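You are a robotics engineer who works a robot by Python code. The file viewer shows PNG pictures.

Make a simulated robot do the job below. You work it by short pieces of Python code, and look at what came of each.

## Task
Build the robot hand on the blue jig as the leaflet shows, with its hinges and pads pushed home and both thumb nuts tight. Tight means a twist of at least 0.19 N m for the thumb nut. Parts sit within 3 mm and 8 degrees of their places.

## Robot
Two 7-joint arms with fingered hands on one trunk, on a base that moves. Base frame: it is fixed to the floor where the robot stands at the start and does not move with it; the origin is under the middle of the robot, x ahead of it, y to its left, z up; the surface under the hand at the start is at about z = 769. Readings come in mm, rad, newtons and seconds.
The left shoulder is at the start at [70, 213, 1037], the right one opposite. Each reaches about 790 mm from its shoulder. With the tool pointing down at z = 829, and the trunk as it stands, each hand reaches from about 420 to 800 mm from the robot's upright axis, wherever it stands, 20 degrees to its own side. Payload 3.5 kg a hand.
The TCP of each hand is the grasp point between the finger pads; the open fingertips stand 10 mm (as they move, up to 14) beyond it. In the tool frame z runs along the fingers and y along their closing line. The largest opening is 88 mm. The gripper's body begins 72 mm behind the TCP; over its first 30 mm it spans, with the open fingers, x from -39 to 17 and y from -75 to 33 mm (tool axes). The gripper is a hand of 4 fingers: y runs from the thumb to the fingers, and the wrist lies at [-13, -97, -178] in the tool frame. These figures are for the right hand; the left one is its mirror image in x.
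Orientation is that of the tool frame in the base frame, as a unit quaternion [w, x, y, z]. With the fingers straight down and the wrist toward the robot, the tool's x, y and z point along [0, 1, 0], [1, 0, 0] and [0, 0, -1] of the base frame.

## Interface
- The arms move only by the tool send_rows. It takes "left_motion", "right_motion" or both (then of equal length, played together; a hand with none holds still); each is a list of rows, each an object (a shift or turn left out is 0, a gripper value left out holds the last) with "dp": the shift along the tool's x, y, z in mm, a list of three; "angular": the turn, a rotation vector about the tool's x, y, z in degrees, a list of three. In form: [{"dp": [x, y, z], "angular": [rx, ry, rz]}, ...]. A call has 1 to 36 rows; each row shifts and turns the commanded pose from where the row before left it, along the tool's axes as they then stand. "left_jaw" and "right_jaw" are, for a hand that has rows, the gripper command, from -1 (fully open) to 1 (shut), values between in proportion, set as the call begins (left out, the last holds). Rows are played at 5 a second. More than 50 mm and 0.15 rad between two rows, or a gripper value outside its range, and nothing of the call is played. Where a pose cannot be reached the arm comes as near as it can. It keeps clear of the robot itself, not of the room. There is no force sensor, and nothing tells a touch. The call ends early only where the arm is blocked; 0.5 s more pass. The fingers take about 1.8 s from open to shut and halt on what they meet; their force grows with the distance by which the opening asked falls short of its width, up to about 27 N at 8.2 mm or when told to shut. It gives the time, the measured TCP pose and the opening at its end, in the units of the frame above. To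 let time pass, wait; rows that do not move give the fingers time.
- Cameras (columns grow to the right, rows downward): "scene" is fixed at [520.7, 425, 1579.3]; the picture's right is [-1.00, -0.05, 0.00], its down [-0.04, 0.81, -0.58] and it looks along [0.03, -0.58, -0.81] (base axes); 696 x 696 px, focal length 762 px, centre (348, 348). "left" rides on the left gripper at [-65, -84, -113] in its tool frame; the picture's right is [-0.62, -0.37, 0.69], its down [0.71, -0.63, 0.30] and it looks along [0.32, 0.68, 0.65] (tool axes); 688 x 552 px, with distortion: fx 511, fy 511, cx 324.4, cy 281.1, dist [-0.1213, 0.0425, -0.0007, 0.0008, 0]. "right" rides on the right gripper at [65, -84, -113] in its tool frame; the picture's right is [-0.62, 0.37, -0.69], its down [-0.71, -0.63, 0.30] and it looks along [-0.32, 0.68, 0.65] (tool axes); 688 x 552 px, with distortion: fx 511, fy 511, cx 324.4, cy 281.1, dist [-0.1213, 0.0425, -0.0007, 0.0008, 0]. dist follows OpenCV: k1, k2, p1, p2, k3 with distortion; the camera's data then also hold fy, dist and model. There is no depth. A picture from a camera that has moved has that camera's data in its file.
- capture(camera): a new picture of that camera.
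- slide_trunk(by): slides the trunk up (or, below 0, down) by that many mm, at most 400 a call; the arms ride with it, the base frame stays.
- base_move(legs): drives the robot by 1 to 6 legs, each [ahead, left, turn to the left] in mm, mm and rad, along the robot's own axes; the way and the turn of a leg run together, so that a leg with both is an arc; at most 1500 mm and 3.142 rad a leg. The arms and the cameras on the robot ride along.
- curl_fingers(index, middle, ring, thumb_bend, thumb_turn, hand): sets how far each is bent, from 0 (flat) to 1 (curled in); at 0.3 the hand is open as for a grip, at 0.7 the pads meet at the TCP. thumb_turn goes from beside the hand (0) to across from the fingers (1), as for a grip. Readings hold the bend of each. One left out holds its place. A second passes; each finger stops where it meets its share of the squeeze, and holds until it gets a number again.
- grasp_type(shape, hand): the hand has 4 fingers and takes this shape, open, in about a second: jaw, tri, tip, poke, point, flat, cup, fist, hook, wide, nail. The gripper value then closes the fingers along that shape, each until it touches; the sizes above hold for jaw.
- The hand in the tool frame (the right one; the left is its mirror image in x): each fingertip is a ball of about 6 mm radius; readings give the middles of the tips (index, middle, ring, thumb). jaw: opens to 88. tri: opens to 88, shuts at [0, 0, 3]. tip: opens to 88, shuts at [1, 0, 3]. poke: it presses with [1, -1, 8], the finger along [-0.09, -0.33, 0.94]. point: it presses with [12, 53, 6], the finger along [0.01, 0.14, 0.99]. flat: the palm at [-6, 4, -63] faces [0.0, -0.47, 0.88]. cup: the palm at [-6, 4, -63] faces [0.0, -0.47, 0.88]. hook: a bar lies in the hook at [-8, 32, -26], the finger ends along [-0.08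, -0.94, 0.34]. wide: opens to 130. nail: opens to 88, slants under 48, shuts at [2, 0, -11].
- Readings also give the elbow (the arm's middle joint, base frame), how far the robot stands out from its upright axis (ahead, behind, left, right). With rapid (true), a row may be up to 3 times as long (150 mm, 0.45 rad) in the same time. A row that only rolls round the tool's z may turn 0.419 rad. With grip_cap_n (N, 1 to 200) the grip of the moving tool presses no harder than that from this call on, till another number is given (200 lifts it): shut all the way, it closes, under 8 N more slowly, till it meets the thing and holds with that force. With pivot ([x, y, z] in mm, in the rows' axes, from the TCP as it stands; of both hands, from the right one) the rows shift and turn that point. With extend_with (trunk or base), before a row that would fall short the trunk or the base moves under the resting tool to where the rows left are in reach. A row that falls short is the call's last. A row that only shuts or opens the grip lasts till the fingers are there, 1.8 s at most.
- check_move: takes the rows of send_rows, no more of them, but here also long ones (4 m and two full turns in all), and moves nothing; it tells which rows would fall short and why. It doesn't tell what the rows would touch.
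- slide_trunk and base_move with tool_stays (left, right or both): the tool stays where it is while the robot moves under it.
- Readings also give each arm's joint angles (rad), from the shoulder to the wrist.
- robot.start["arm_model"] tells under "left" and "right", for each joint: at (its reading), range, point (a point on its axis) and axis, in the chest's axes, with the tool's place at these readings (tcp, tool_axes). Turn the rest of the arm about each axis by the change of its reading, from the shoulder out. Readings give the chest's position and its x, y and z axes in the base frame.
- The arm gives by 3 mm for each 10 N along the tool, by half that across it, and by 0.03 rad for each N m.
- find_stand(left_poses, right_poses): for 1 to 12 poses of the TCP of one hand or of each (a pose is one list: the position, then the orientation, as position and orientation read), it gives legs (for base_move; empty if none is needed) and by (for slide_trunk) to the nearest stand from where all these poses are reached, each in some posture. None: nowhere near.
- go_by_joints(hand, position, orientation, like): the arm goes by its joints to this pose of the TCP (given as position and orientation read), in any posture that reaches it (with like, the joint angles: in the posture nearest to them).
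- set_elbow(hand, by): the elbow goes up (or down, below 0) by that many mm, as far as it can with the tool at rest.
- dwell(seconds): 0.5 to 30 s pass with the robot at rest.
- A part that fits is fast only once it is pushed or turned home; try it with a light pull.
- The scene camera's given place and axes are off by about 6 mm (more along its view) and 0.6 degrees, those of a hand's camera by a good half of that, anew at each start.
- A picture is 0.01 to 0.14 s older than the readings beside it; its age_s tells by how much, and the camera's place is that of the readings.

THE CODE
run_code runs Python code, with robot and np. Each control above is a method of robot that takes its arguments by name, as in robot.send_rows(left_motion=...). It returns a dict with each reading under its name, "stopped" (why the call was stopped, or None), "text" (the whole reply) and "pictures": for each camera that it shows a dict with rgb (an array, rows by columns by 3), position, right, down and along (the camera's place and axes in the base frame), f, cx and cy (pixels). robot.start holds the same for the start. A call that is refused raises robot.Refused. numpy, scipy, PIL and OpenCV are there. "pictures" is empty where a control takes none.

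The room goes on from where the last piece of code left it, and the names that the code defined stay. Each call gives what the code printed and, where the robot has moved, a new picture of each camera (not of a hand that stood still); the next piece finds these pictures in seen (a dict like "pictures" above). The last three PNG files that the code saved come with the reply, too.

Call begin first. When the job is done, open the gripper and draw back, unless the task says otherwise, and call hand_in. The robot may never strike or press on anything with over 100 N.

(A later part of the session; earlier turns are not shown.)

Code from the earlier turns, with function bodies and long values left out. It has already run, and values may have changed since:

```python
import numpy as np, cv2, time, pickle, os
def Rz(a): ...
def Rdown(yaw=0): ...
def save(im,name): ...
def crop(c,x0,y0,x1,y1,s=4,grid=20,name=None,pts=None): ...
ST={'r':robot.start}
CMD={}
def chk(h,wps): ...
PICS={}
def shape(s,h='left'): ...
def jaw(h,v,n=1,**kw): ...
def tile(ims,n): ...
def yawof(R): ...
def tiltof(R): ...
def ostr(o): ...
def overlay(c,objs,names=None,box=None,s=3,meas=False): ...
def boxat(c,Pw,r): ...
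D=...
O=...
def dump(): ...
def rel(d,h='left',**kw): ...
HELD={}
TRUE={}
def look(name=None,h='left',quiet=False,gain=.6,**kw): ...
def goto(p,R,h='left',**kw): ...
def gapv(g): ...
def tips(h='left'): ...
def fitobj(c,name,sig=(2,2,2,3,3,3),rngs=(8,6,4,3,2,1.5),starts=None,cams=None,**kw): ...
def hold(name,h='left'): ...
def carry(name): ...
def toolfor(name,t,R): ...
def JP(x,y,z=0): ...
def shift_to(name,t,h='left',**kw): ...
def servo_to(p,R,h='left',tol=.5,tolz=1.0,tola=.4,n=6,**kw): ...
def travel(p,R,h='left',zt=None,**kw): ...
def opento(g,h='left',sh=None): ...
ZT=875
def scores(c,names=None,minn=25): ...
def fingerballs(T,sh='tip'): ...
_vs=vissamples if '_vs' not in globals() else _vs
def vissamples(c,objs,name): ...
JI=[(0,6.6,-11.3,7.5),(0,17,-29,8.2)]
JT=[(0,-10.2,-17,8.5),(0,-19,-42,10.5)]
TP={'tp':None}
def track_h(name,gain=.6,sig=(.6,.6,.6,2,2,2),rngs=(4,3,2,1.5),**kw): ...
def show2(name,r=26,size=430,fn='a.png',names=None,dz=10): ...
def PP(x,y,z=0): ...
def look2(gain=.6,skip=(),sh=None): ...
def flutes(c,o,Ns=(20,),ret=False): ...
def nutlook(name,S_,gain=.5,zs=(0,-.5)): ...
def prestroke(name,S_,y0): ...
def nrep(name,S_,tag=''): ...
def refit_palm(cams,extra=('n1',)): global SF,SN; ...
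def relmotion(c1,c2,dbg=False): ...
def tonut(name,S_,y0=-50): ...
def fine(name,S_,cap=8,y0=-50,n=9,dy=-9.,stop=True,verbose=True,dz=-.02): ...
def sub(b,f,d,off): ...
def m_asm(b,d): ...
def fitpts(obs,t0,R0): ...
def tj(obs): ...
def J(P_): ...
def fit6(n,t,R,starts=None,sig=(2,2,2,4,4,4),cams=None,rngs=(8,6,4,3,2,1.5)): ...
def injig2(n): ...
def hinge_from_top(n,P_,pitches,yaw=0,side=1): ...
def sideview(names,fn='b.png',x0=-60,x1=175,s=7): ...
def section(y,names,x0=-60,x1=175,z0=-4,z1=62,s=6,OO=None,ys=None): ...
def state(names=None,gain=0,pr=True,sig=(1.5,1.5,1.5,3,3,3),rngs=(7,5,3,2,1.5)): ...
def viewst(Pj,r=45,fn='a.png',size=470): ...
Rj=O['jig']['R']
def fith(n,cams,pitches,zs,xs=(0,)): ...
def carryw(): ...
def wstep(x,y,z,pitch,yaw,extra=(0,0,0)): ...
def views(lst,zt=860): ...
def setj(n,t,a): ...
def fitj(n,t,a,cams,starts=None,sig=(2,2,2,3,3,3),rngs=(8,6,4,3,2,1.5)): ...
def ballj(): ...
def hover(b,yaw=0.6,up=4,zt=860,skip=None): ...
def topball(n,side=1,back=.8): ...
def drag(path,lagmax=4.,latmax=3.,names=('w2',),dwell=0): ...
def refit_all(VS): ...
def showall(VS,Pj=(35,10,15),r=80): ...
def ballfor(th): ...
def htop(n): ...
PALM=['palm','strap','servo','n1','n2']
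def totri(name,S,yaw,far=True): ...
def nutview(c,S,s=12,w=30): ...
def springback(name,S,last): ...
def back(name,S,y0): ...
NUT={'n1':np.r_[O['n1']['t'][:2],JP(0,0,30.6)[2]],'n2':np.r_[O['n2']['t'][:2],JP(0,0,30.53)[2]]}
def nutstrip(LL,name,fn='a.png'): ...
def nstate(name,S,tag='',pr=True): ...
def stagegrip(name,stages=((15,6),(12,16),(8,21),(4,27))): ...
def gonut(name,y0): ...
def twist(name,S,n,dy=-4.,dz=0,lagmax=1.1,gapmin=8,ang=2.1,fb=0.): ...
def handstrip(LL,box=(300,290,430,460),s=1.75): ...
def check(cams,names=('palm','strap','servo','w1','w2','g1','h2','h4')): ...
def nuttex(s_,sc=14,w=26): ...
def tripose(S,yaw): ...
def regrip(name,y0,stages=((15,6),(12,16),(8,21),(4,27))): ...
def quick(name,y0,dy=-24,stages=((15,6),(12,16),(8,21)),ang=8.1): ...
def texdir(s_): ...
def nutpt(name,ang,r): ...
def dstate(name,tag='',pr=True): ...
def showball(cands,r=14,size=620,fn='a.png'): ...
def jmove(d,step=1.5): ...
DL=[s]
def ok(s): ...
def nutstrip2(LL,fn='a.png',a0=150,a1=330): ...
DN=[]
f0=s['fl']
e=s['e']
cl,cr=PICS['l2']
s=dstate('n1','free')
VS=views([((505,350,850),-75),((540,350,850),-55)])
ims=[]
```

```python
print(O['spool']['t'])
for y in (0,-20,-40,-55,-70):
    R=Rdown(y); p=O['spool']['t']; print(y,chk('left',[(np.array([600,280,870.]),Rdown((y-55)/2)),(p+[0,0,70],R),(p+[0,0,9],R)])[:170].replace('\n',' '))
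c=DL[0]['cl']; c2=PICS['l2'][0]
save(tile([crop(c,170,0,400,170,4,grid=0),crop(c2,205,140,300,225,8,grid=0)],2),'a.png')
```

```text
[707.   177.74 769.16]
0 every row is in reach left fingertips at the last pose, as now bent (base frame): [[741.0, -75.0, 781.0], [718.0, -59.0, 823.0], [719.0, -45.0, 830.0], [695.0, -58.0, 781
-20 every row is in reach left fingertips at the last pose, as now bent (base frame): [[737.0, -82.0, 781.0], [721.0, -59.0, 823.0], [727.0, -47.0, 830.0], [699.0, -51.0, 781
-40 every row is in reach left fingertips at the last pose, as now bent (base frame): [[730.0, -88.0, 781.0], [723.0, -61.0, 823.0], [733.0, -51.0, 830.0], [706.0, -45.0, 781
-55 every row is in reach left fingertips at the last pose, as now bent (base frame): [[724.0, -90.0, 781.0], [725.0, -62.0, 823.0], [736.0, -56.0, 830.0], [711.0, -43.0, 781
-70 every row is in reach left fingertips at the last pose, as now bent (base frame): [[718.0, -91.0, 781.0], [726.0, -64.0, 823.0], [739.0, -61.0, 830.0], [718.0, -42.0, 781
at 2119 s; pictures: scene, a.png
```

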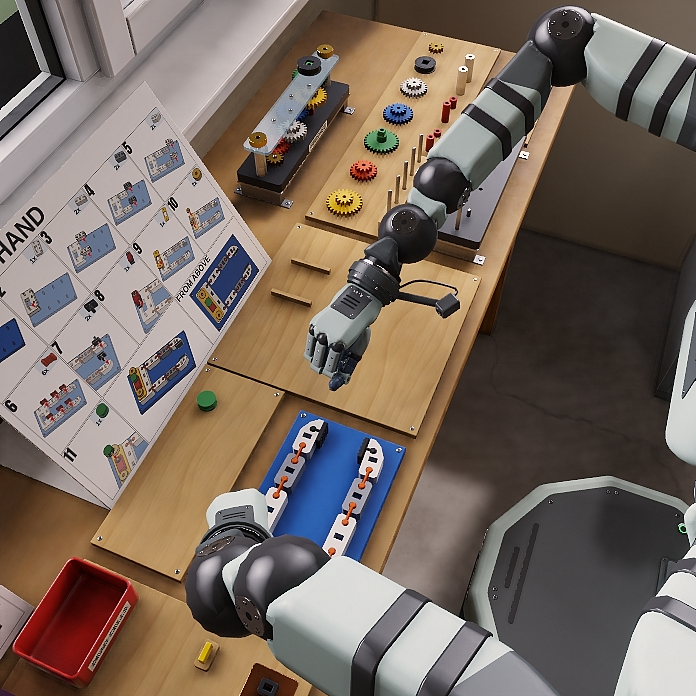

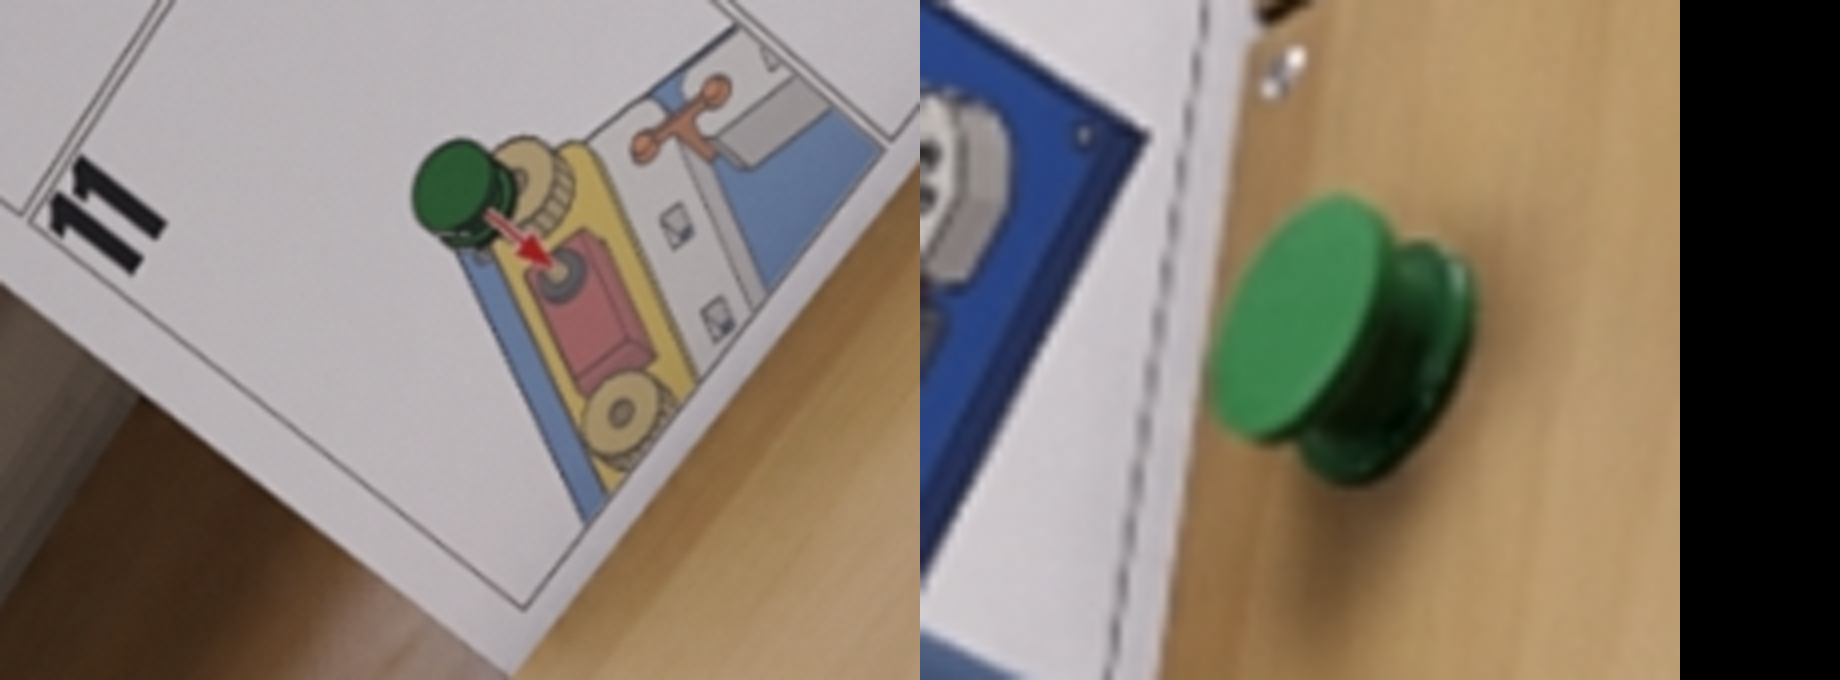

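```python
rel((0,0,ZT-CMD['left'][0][2]),step=15)
opento(32,'left','tri'); yw=-70; Rg=Rdown(yw); pg=np.r_[O['spool']['t'][:2],779.4]-Rg@np.array([0,0.2,0])
travel(pg+[0,0,55],Rg,yaw=yw); c=look(gain=1); print(scores(c))
cl,cr=look2(gain=1,skip=['spool']); out=fitobj(None,'spool',(1.5,1.5,.1,.1,.1,.01),rngs=(5,3,2,1.5),cams=[cl,cr]); print(O['spool']['t'],out['score'],cl['out']['sd']['c',0])
show2('spool',r=35,dz=6)
```

```text
true [707.44 179.16 834.76] true-cmd [-10.36   3.86   5.83   0.3   -0.21   0.12] n (427, 0.16) sd 0.21
{'spool': 0.74, 'trayA': 0.86, 'trayB': 0.91}
[706.91 177.76 769.2 ] (227, 404) [0.23 0.25 0.25 0.06 0.06 0.04]
at 2126 s; pictures: scene, left, a.png
```

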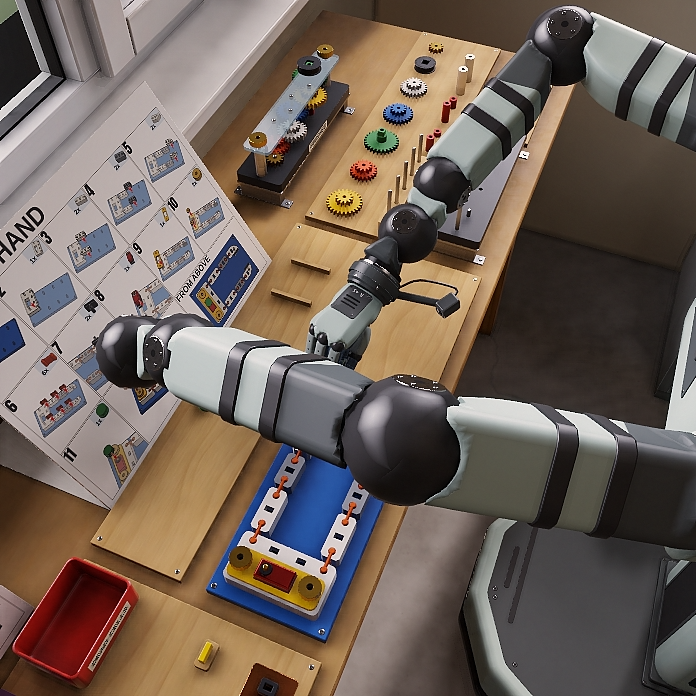

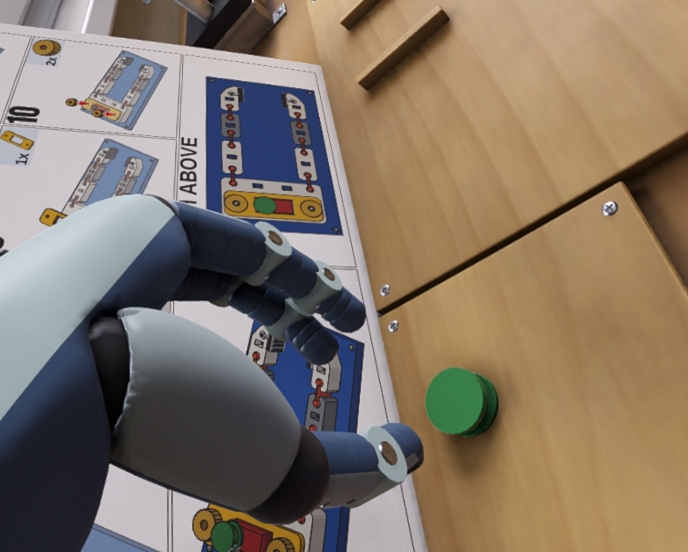

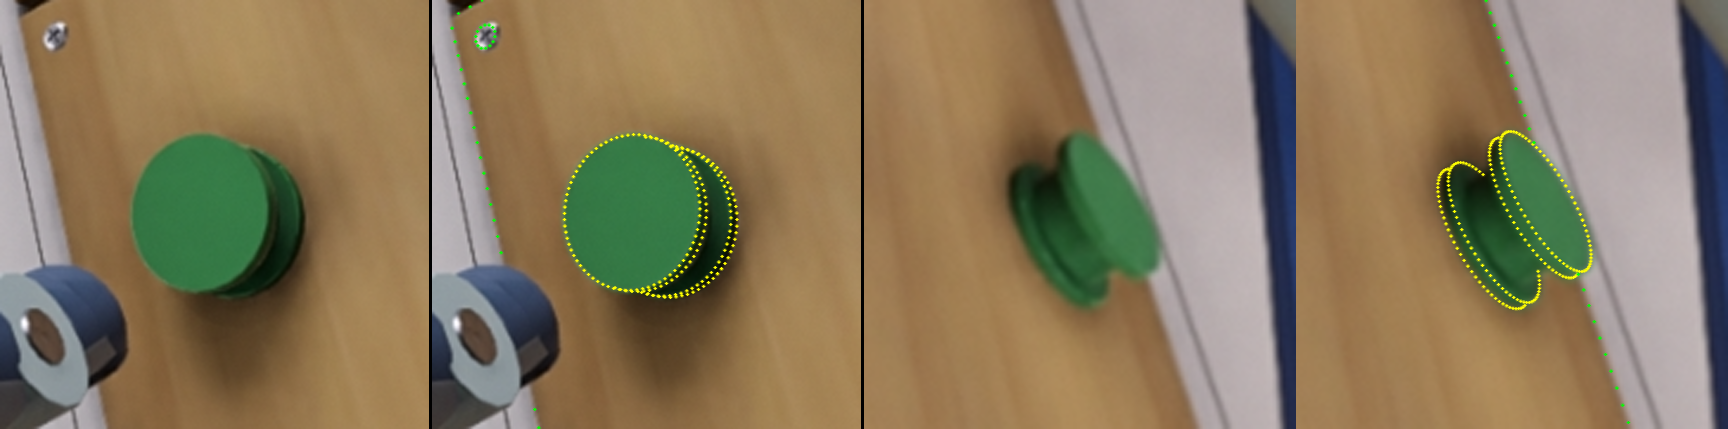

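```python
pg=np.r_[O['spool']['t'][:2],779.6]-Rg@np.array([0,0.2,0])
servo_to(pg+[0,0,22],Rg,tol=.8,step=12); servo_to(pg+[0,0,5],Rg,tol=.6,step=6); servo_to(pg,Rg,tol=.6,tolz=.6,step=3)
cl,cr=look2(gain=.5); print(TRUE['left'][0]-pg,tips()); show2('spool',r=45,dz=10)
```

```text
at [706.36 177.46 801.9 ] err [-0.49 -0.49  0.3 ] [-0.06 -0.13 -0.11] tries 1 n (324, 0.2)
  at [707.16 178.   785.21] err [0.31 0.05 0.61] [-0.03 -0.16 -0.1 ] tries 4 n (315, 0.21)
  at [707.19 177.67 779.43] err [ 0.35 -0.28 -0.17] [-0.05 -0.11 -0.1 ] tries 1 n (314, 0.18)
[ 0.35 -0.27 -0.17] [[ -6.5  22.1   3.3]
 [  8.2  21.7   2.7]
 [ 21.   -5.2 -45.5]
 [ -0.8 -23.    2.8]]
at 2130 s; pictures: scene, left, a.png
```

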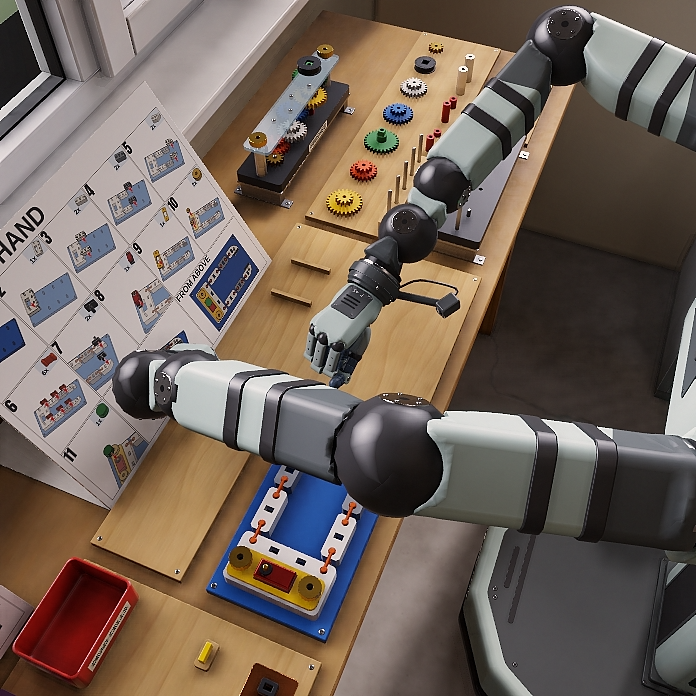

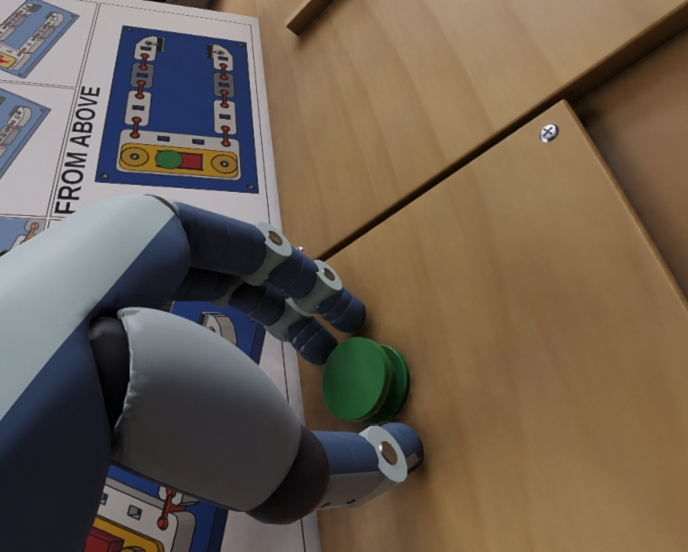

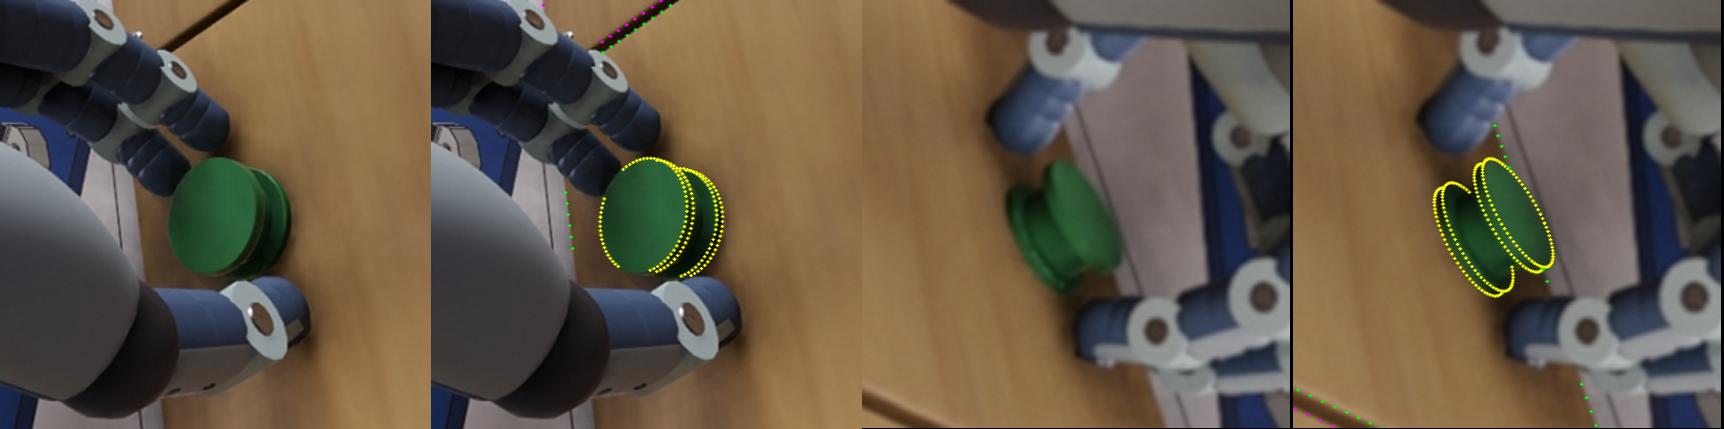

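```python
r=jaw('left',gapv(12),grip_cap_n=6); print(r['left_finger_gap'],tips().tolist())
TP['tp']=None; hold('spool'); SG=(1.5,1.5,1.5,4,4,.01)
out=track_h('spool',gain=0,sig=SG,rngs=(7,5,3,2,1.5)); print(ostr(O['spool']),HELD['spool'][1],out['score'])
rel((0,0,10),step=4); out=track_h('spool',gain=.6,sig=SG,rngs=(6,4,3,2,1.5)); print(ostr(O['spool']),HELD['spool'][1],out['score'],ST['r']['left_finger_gap']); show2('spool',r=32,dz=6)
```

```text
17.9 [[-7.3, 14.3, 2.7], [8.1, 13.6, 3.2], [20.4, -5.3, -49.2], [1.1, -15.5, 2.0]]
[707.19 177.59 770.13] yaw 9.01 tilt [ 2.73 -3.85] [ 0.38 -0.21  9.2 ] (56, 231)
[707.29 177.99 780.03] yaw 8.99 tilt [ 3.72 -2.38] [ 0.71 -0.94  9.36] (67, 227) 17.8
at 2133 s; pictures: scene, left, a.png
```

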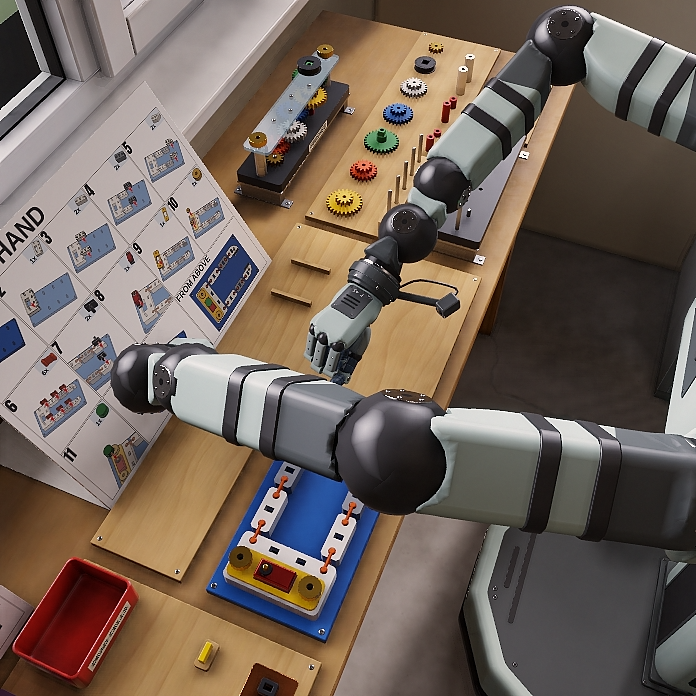

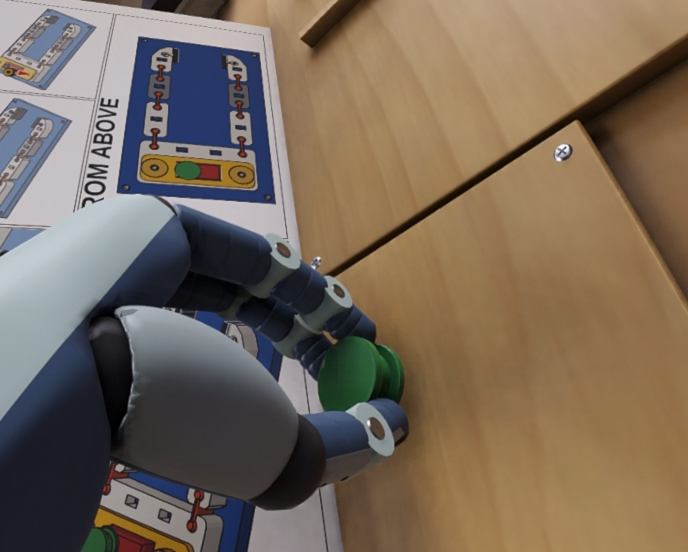

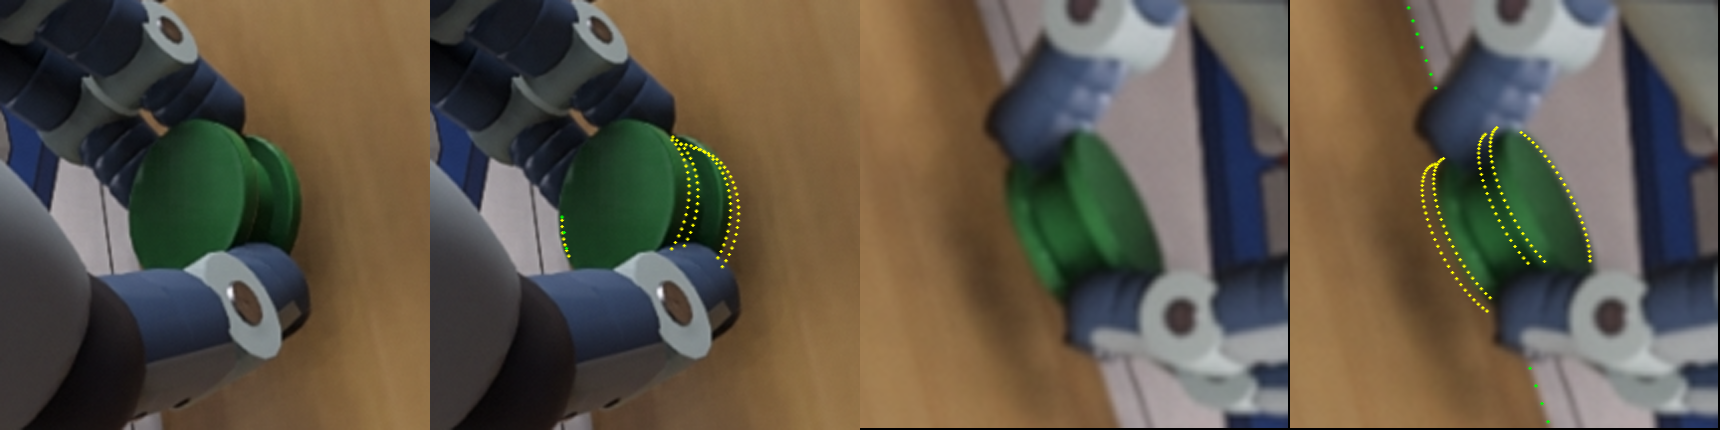

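```python
def spoolfit(starts=None,sig=(1.5,1.5,1.5,5,5,.01),rngs=(6,4,3,2,1.5,1.5),pr=True):
    cl,cr=PICS['l2']; p,R=TRUE['left']; B_=fingerballs(tips(),'tri'); B_[:,3]-=.3; Bw=B_.copy(); Bw[:,:3]=B_[:,:3]@R.T+p
    out=[]
    for c in (cl,cr):
        d=np.linalg.norm(Bw[:,:3]-c['position'],axis=1); k=d<np.linalg.norm(O['spool']['t']+[0,0,6]-c['position'])+2; out.append(dict(c,occ=Bw[k]))
    PICS['l2']=tuple(out); o=fitobj(None,'spool',sig,rngs=rngs,starts=starts,cams=out); hold('spool')
    if pr: print('  spool',ostr(O['spool']),'in hand',HELD['spool'][1],o['score'],o['sd']['o','spool'].round(2))
    return o
O['spool']['R']=Rz(0)
st=[np.r_[dx,0,dz,a,b,0] for dx in (0,) for dz in (0.5,2) for a in (-6,0,6) for b in (-8,0,8)]
spoolfit(st); spoolfit(); show2('spool',r=22,dz=6)
```

```text
spool [707.02 177.26 780.86] yaw 0.06 tilt [2.01 3.26] in hand [ 0.22 -0.34  8.53] (109, 242) [0.11 0.13 0.1  0.62 0.38 0.01]
  spool [707.   177.22 780.89] yaw 0.06 tilt [1.93 3.4 ] in hand [ 0.18 -0.32  8.5 ] (108, 242) [0.12 0.13 0.1  0.56 0.35 0.01]
at 2133 s; pictures: a.png
```

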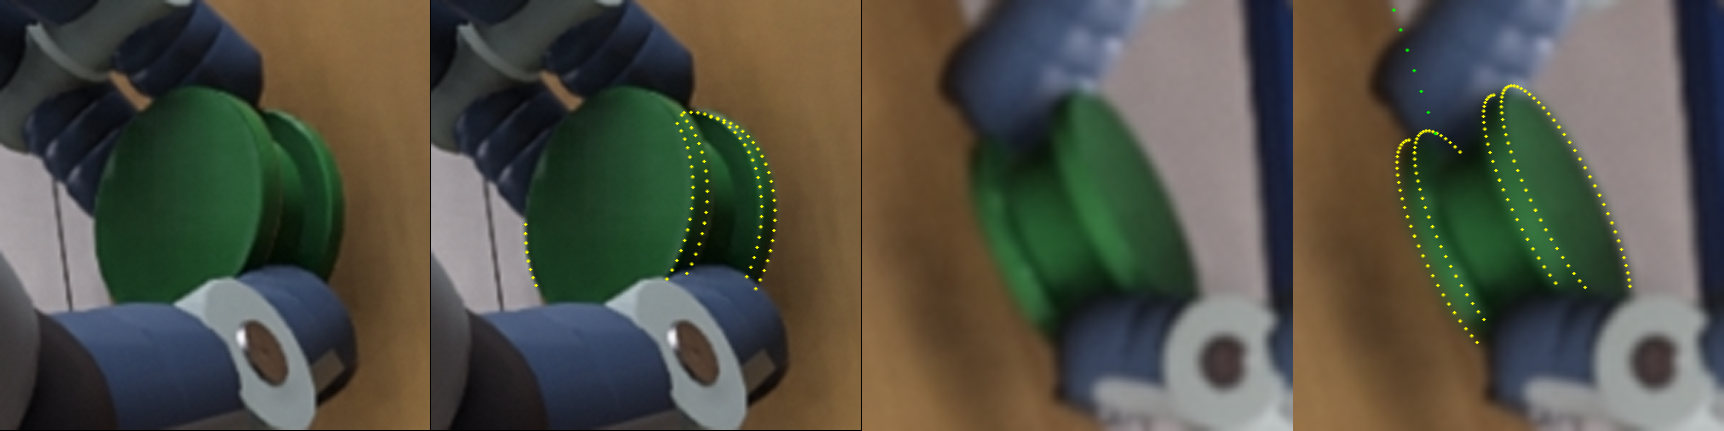

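```python
def spoolfit(starts=None,sig=(1.5,1.5,1.5,5,5,.01),rngs=(6,4,3,2,1.5,1.5),pr=True):
    cl,cr=PICS['l2']; p,R=TRUE['left']; B_=fingerballs(tips(),'tri'); B_[:,3]-=.3; Bw=B_.copy(); Bw[:,:3]=B_[:,:3]@R.T+p
    d=np.linalg.norm(Bw[:,:3]-cr['position'],axis=1); k=d<np.linalg.norm(O['spool']['t']+[0,0,6]-cr['position'])+2
    out=[dict(cl,occ=Bw[16:32]),dict(cr,occ=Bw[k])]
    PICS['l2']=tuple(out); o=fitobj(None,'spool',sig,rngs=rngs,starts=starts,cams=out); hold('spool')
    if pr: print('  spool',ostr(O['spool']),'in hand',HELD['spool'][1],'axis',HELD['spool'][2][:,2].round(3),o['score'],o['sd']['o','spool'].round(2))
    return o
def track_sp(gain=.6,pr=True,**kw):
    look2(gain); carry('spool'); return spoolfit(pr=pr,**kw)
spoolfit()
rel((0,0,25),step=8); rel((0,0,ZT-CMD['left'][0][2]),step=15)
travel(np.array([525,250,828.]),Rdown(-55),yaw=-55); look(gain=1,quiet=True); track_sp(1); VW=[(PICS['l2'],TRUE['left'],tips())]; show2('spool',r=22,dz=6)
```

```text
spool [706.99 177.22 780.89] yaw 0.05 tilt [1.92 3.41] in hand [ 0.17 -0.32  8.5 ] axis [ 0.05  0.05 -1.  ] (108, 242) [0.12 0.13 0.1  0.56 0.35 0.01]
  spool [523.43 251.15 817.64] yaw 14.91 tilt [1.14 3.26] in hand [ 0.4  -0.58  7.94] axis [ 0.04  0.04 -1.  ] (78, 178) [0.12 0.12 0.11 0.52 0.54 0.01]
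at 2139 s; pictures: scene, left, a.png
```

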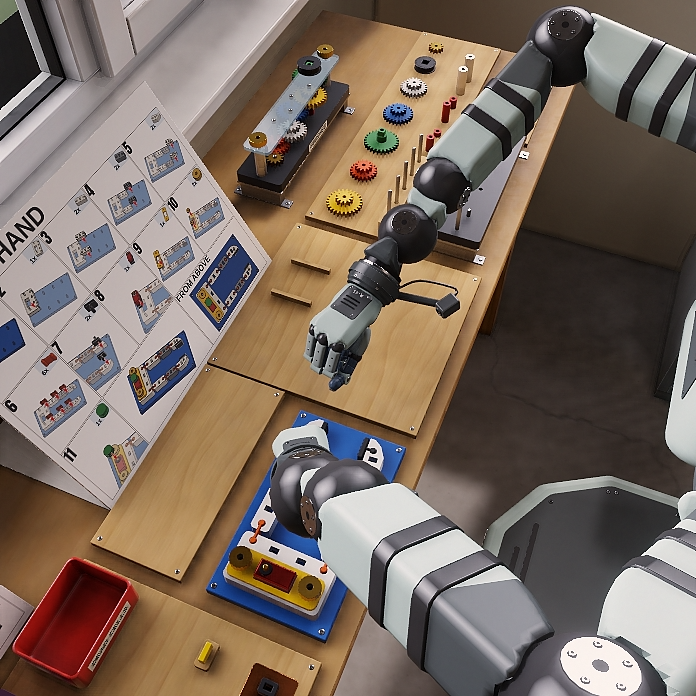

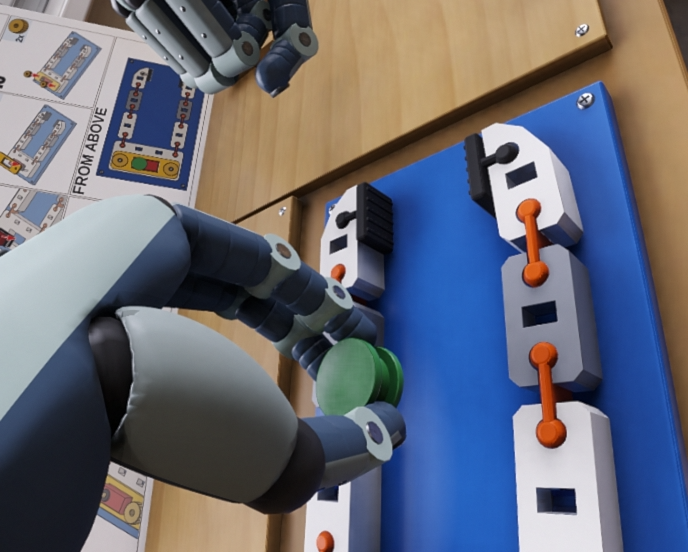

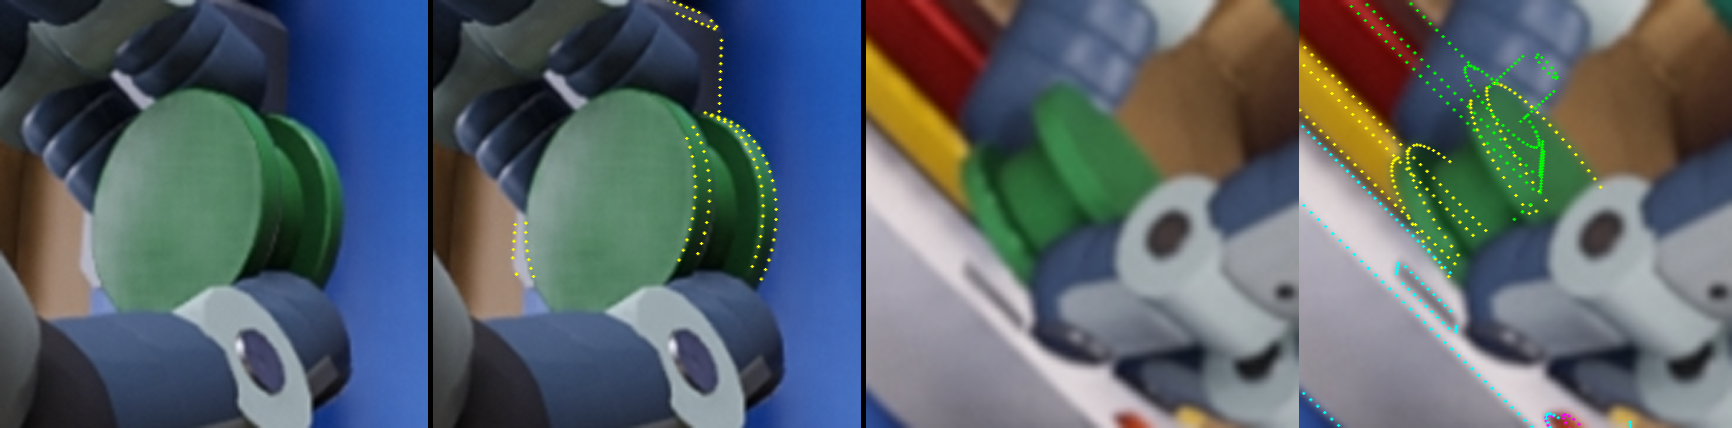

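```python
cl=PICS['l2'][0]; print(cl.get('mask') is None, len(cl['occ']), len(fingerballs(tips(),'tri')))
S1=_vs(dict(cl,mask=None),O,'spool'); S2=vissamples(cl,O,'spool'); print(len(S1['i']),len(S2['i']))
p,R=TRUE['left']; print(((cl['occ'][:,:3]-p)@R)[::4].round(0), JI, JT)
```

```text
False 16 48
194 78
[[  1. -14.   2.]
 [  1. -20.  -7.]
 [  1. -24. -15.]
 [  1. -29. -29.]] [(0, 6.6, -11.3, 7.5), (0, 17, -29, 8.2)] [(0, -10.2, -17, 8.5), (0, -19, -42, 10.5)]
at 2139 s; pictures: none, as the robot has not moved
```

```python
def spcams():
    cl,cr=PICS['l2']; p,R=TRUE['left']; B_=fingerballs(tips(),'tri'); B_[:,3]+=.3; Bw=B_.copy(); Bw[:,:3]=B_[:,:3]@R.T+p
    d=np.linalg.norm(Bw[:,:3]-cr['position'],axis=1); k=d<np.linalg.norm(O['spool']['t']+[0,0,6]-cr['position'])+2
    return [dict(cl,occ=Bw[16:32],mask=None),dict(cr,occ=Bw[k])]
def spoolfit(starts=None,sig=(1.5,1.5,1.5,5,5,.01),rngs=(6,4,3,2,1.5,1.5),pr=True):
    out=spcams(); PICS['l2']=tuple(out); o=fitobj(None,'spool',sig,rngs=rngs,starts=starts,cams=out); hold('spool')
    if pr: print('  spool',ostr(O['spool']),'in hand',HELD['spool'][1],'axis',np.degrees(HELD['spool'][2][:2,2]).round(1),o['score'],o['sd']['o','spool'].round(2))
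    return o
spoolfit(); show2('spool',r=22,dz=6,fn='b.png')
travel(np.array([525,235,835.]),Rdown(0),zt=835,yaw=0); look(gain=1,quiet=True); track_sp(1); show2('spool',r=22,dz=6)
```

```text
spool [523.43 251.19 817.6 ] yaw 14.93 tilt [1.6  3.25] in hand [ 0.42 -0.62  7.99] axis [1.8 2.9] (99, 222) [0.1  0.08 0.09 0.49 0.38 0.01]
  spool [526.14 233.89 828.53] yaw 70.51 tilt [-1.89  1.11] in hand [ 0.23 -0.68  8.12] axis [1.7 1.4] (121, 254) [0.12 0.08 0.07 0.29 0.44 0.01]
at 2141 s; pictures: scene, left, b.png, a.png
```

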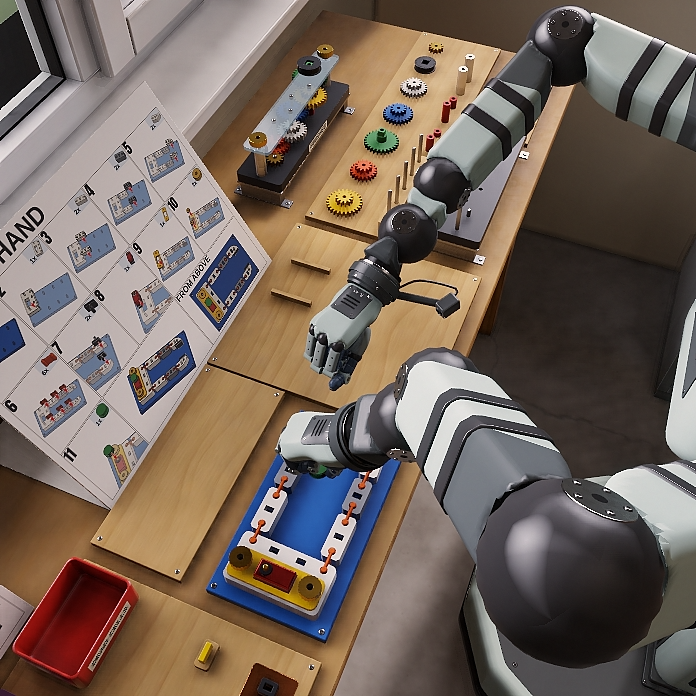

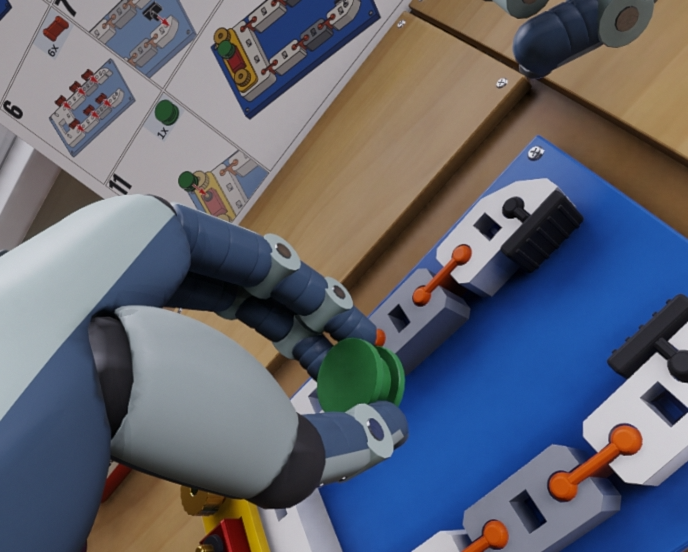

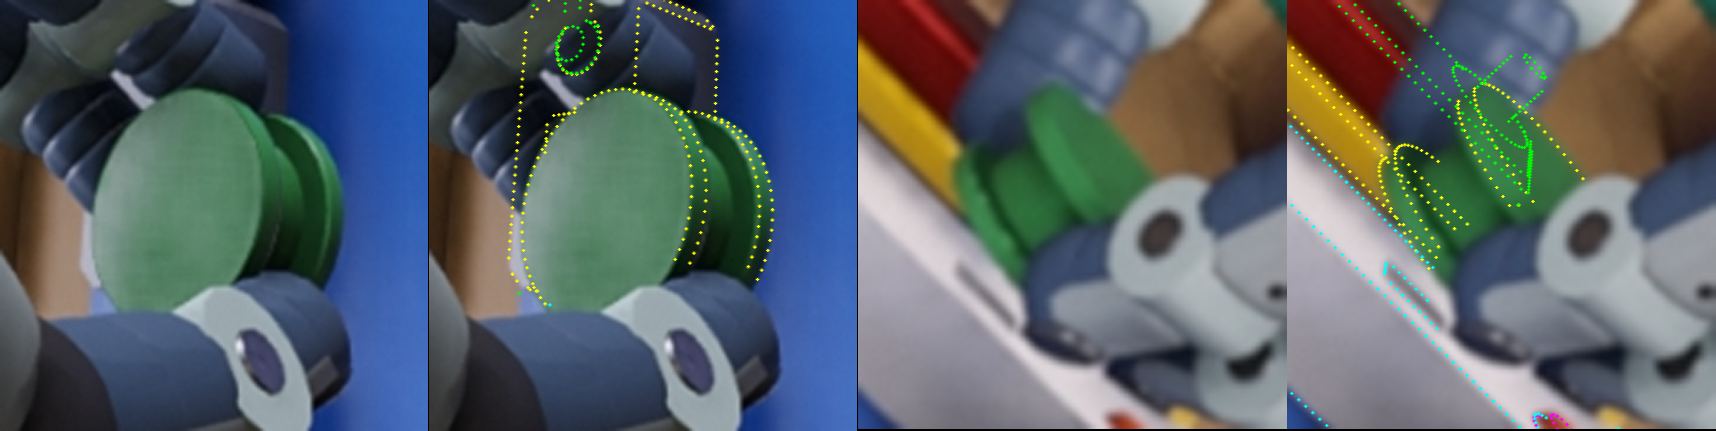

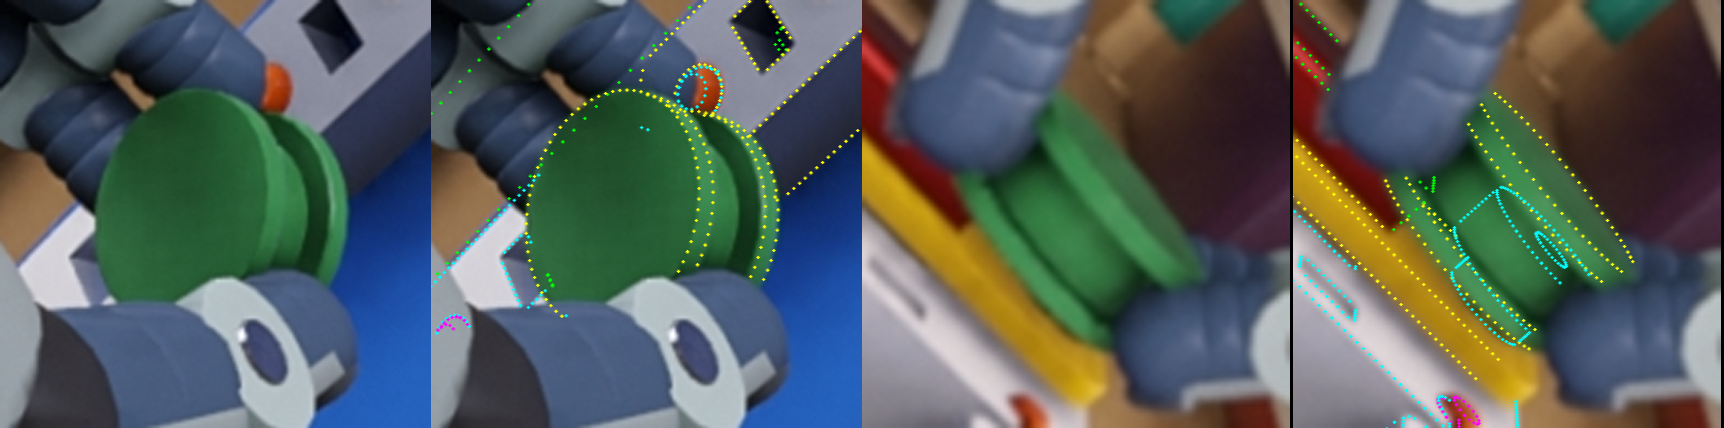

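```python
HS=HELD['spool']
travel(np.r_[JP(-5,-5)[:2],848],Rdown(-60),zt=848,yaw=-60); look(gain=1,quiet=True); cl,cr=look2(gain=1); carry('spool'); V1=[cl,cr]
travel(np.r_[JP(-27,25)[:2],845],Rdown(-60),zt=848,yaw=-60); look(gain=1,quiet=True); cl,cr=look2(gain=1); carry('spool'); V2=[cl,cr]
def shaftfit(cams):
    global O
    o0=dict(O['servo']); Osave=O; O={k:v for k,v in O.items() if k!='spool'}
    O['servo']=dict(o0,t=JP(-27.2,0.6,1.65),R=Rj@Rz(-.8),skip=(0,1)); out=fitobj(None,'servo',(1,1,.7,.02,.02,.02),rngs=(5,3,2,1.5,1.5),cams=cams); o=O['servo']; O=Osave
    print('  shaft top',J(o['t']+o['R']@[0,10,D['vH']]).round(2),out['score'],out['sd']['o','servo'][:3].round(2)); return o
for cams in (VS,V1,V2,VS+V1+V2): o=shaftfit(cams)
SH=o['t']+o['R']@[0,10,D['vH']]; ims=[]
for c in [VS[1],V1[0],V2[0],V2[1]]:
    b=boxat(c,SH-[0,0,5],14); ims.append(overlay(c,{'servo':o},None,b,450/(b[2]-b[0])))
save(tile(ims,4),'a.png')
```

```text
shaft top [-26.92  10.87  44.39] (65, 161) [0.15 0.07 0.2 ]
  shaft top [-27.03  10.63  44.5 ] (41, 100) [0.17 0.07 0.2 ]
  shaft top [-27.08  10.67  44.46] (51, 139) [0.14 0.09 0.21]
  shaft top [-27.    10.76  44.34] (153, 400) [0.09 0.05 0.12]
at 2146 s; pictures: scene, left, a.png
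```

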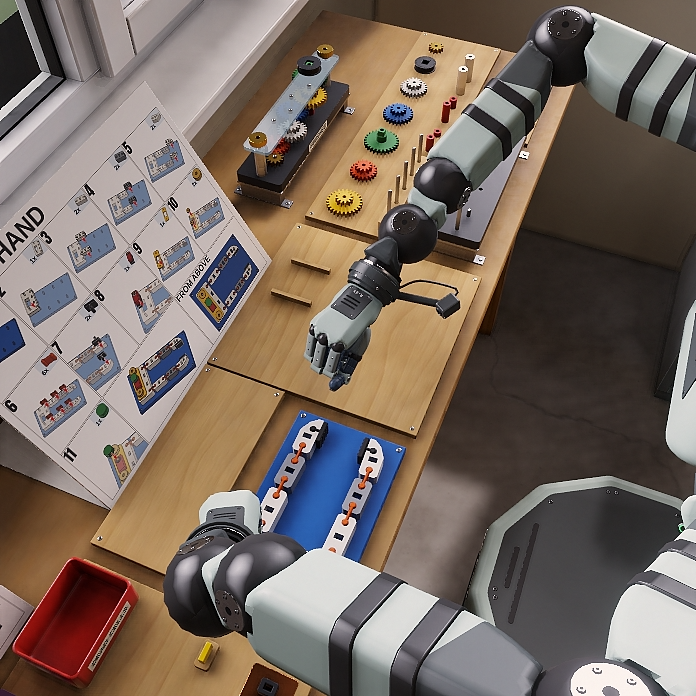

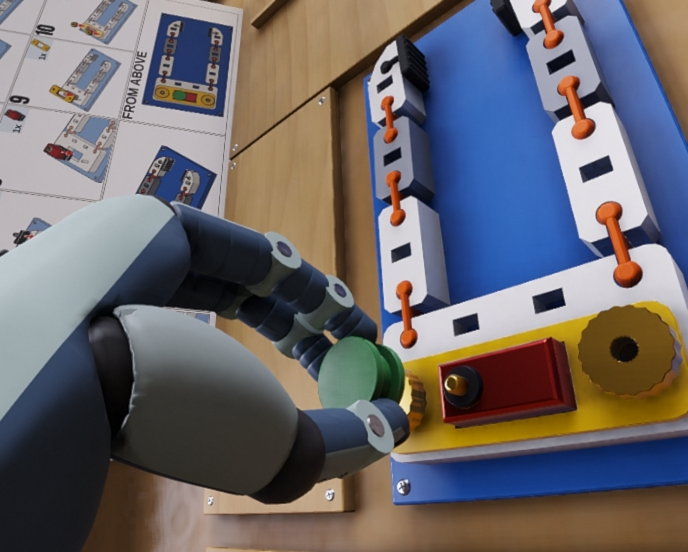

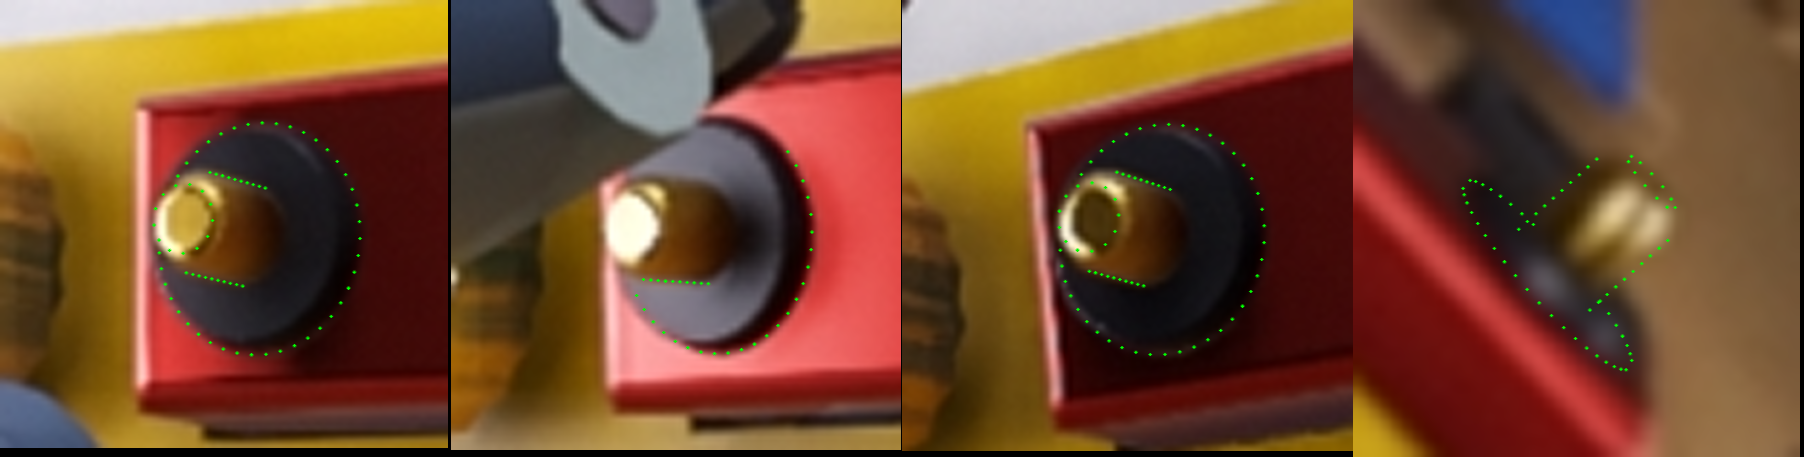

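```python
O['servo']=dict(o); O['servo'].pop('skip',None)
HELD['spool']=HS; Rs=Rz(yawof(Rdown(-60)@HS[2]))
def align_sp(t,tol=.35,tolz=.7,tolt=1.0,n=10,sig=(.4,.4,.4,.6,.6,.01)):
    rot=True
    for i in range(n):
        if rot: p,Rt=toolfor('spool',t,Rz(yawof(O['spool']['R']))); goto(p,Rt,check=(i==0),step=8)
        else: shift_to('spool',t,step=6)
        o_=track_sp(.7 if i<2 else .45,pr=False,sig=sig,rngs=(4,3,2,1.5)); e=O['spool']['t']-t; tl=tiltof(O['spool']['R']); rot=np.abs(tl).max()>tolt
        if np.hypot(*e[:2])<tol and abs(e[2])<tolz and not rot: break
    print('  spool err',e.round(2),'tilt',tl.round(1),'tries',i+1,'in hand',HELD['spool'][1],o_['score'])
align_sp(SH+[0,0,10],tol=.8,tolz=1.5); align_sp(SH+[0,0,2.5]); show2('spool',r=24,dz=2)
```

```text
spool err [ 0.12 -0.37 -0.22] tilt [0.5 0.8] tries 2 in hand [-0.23 -0.08  8.36] (89, 202)
  spool err [-0.09  0.13 -0.29] tilt [ 0.1 -0.5] tries 2 in hand [-0.19 -0.03  8.45] (94, 205)
at 2149 s; pictures: scene, left, a.png
```

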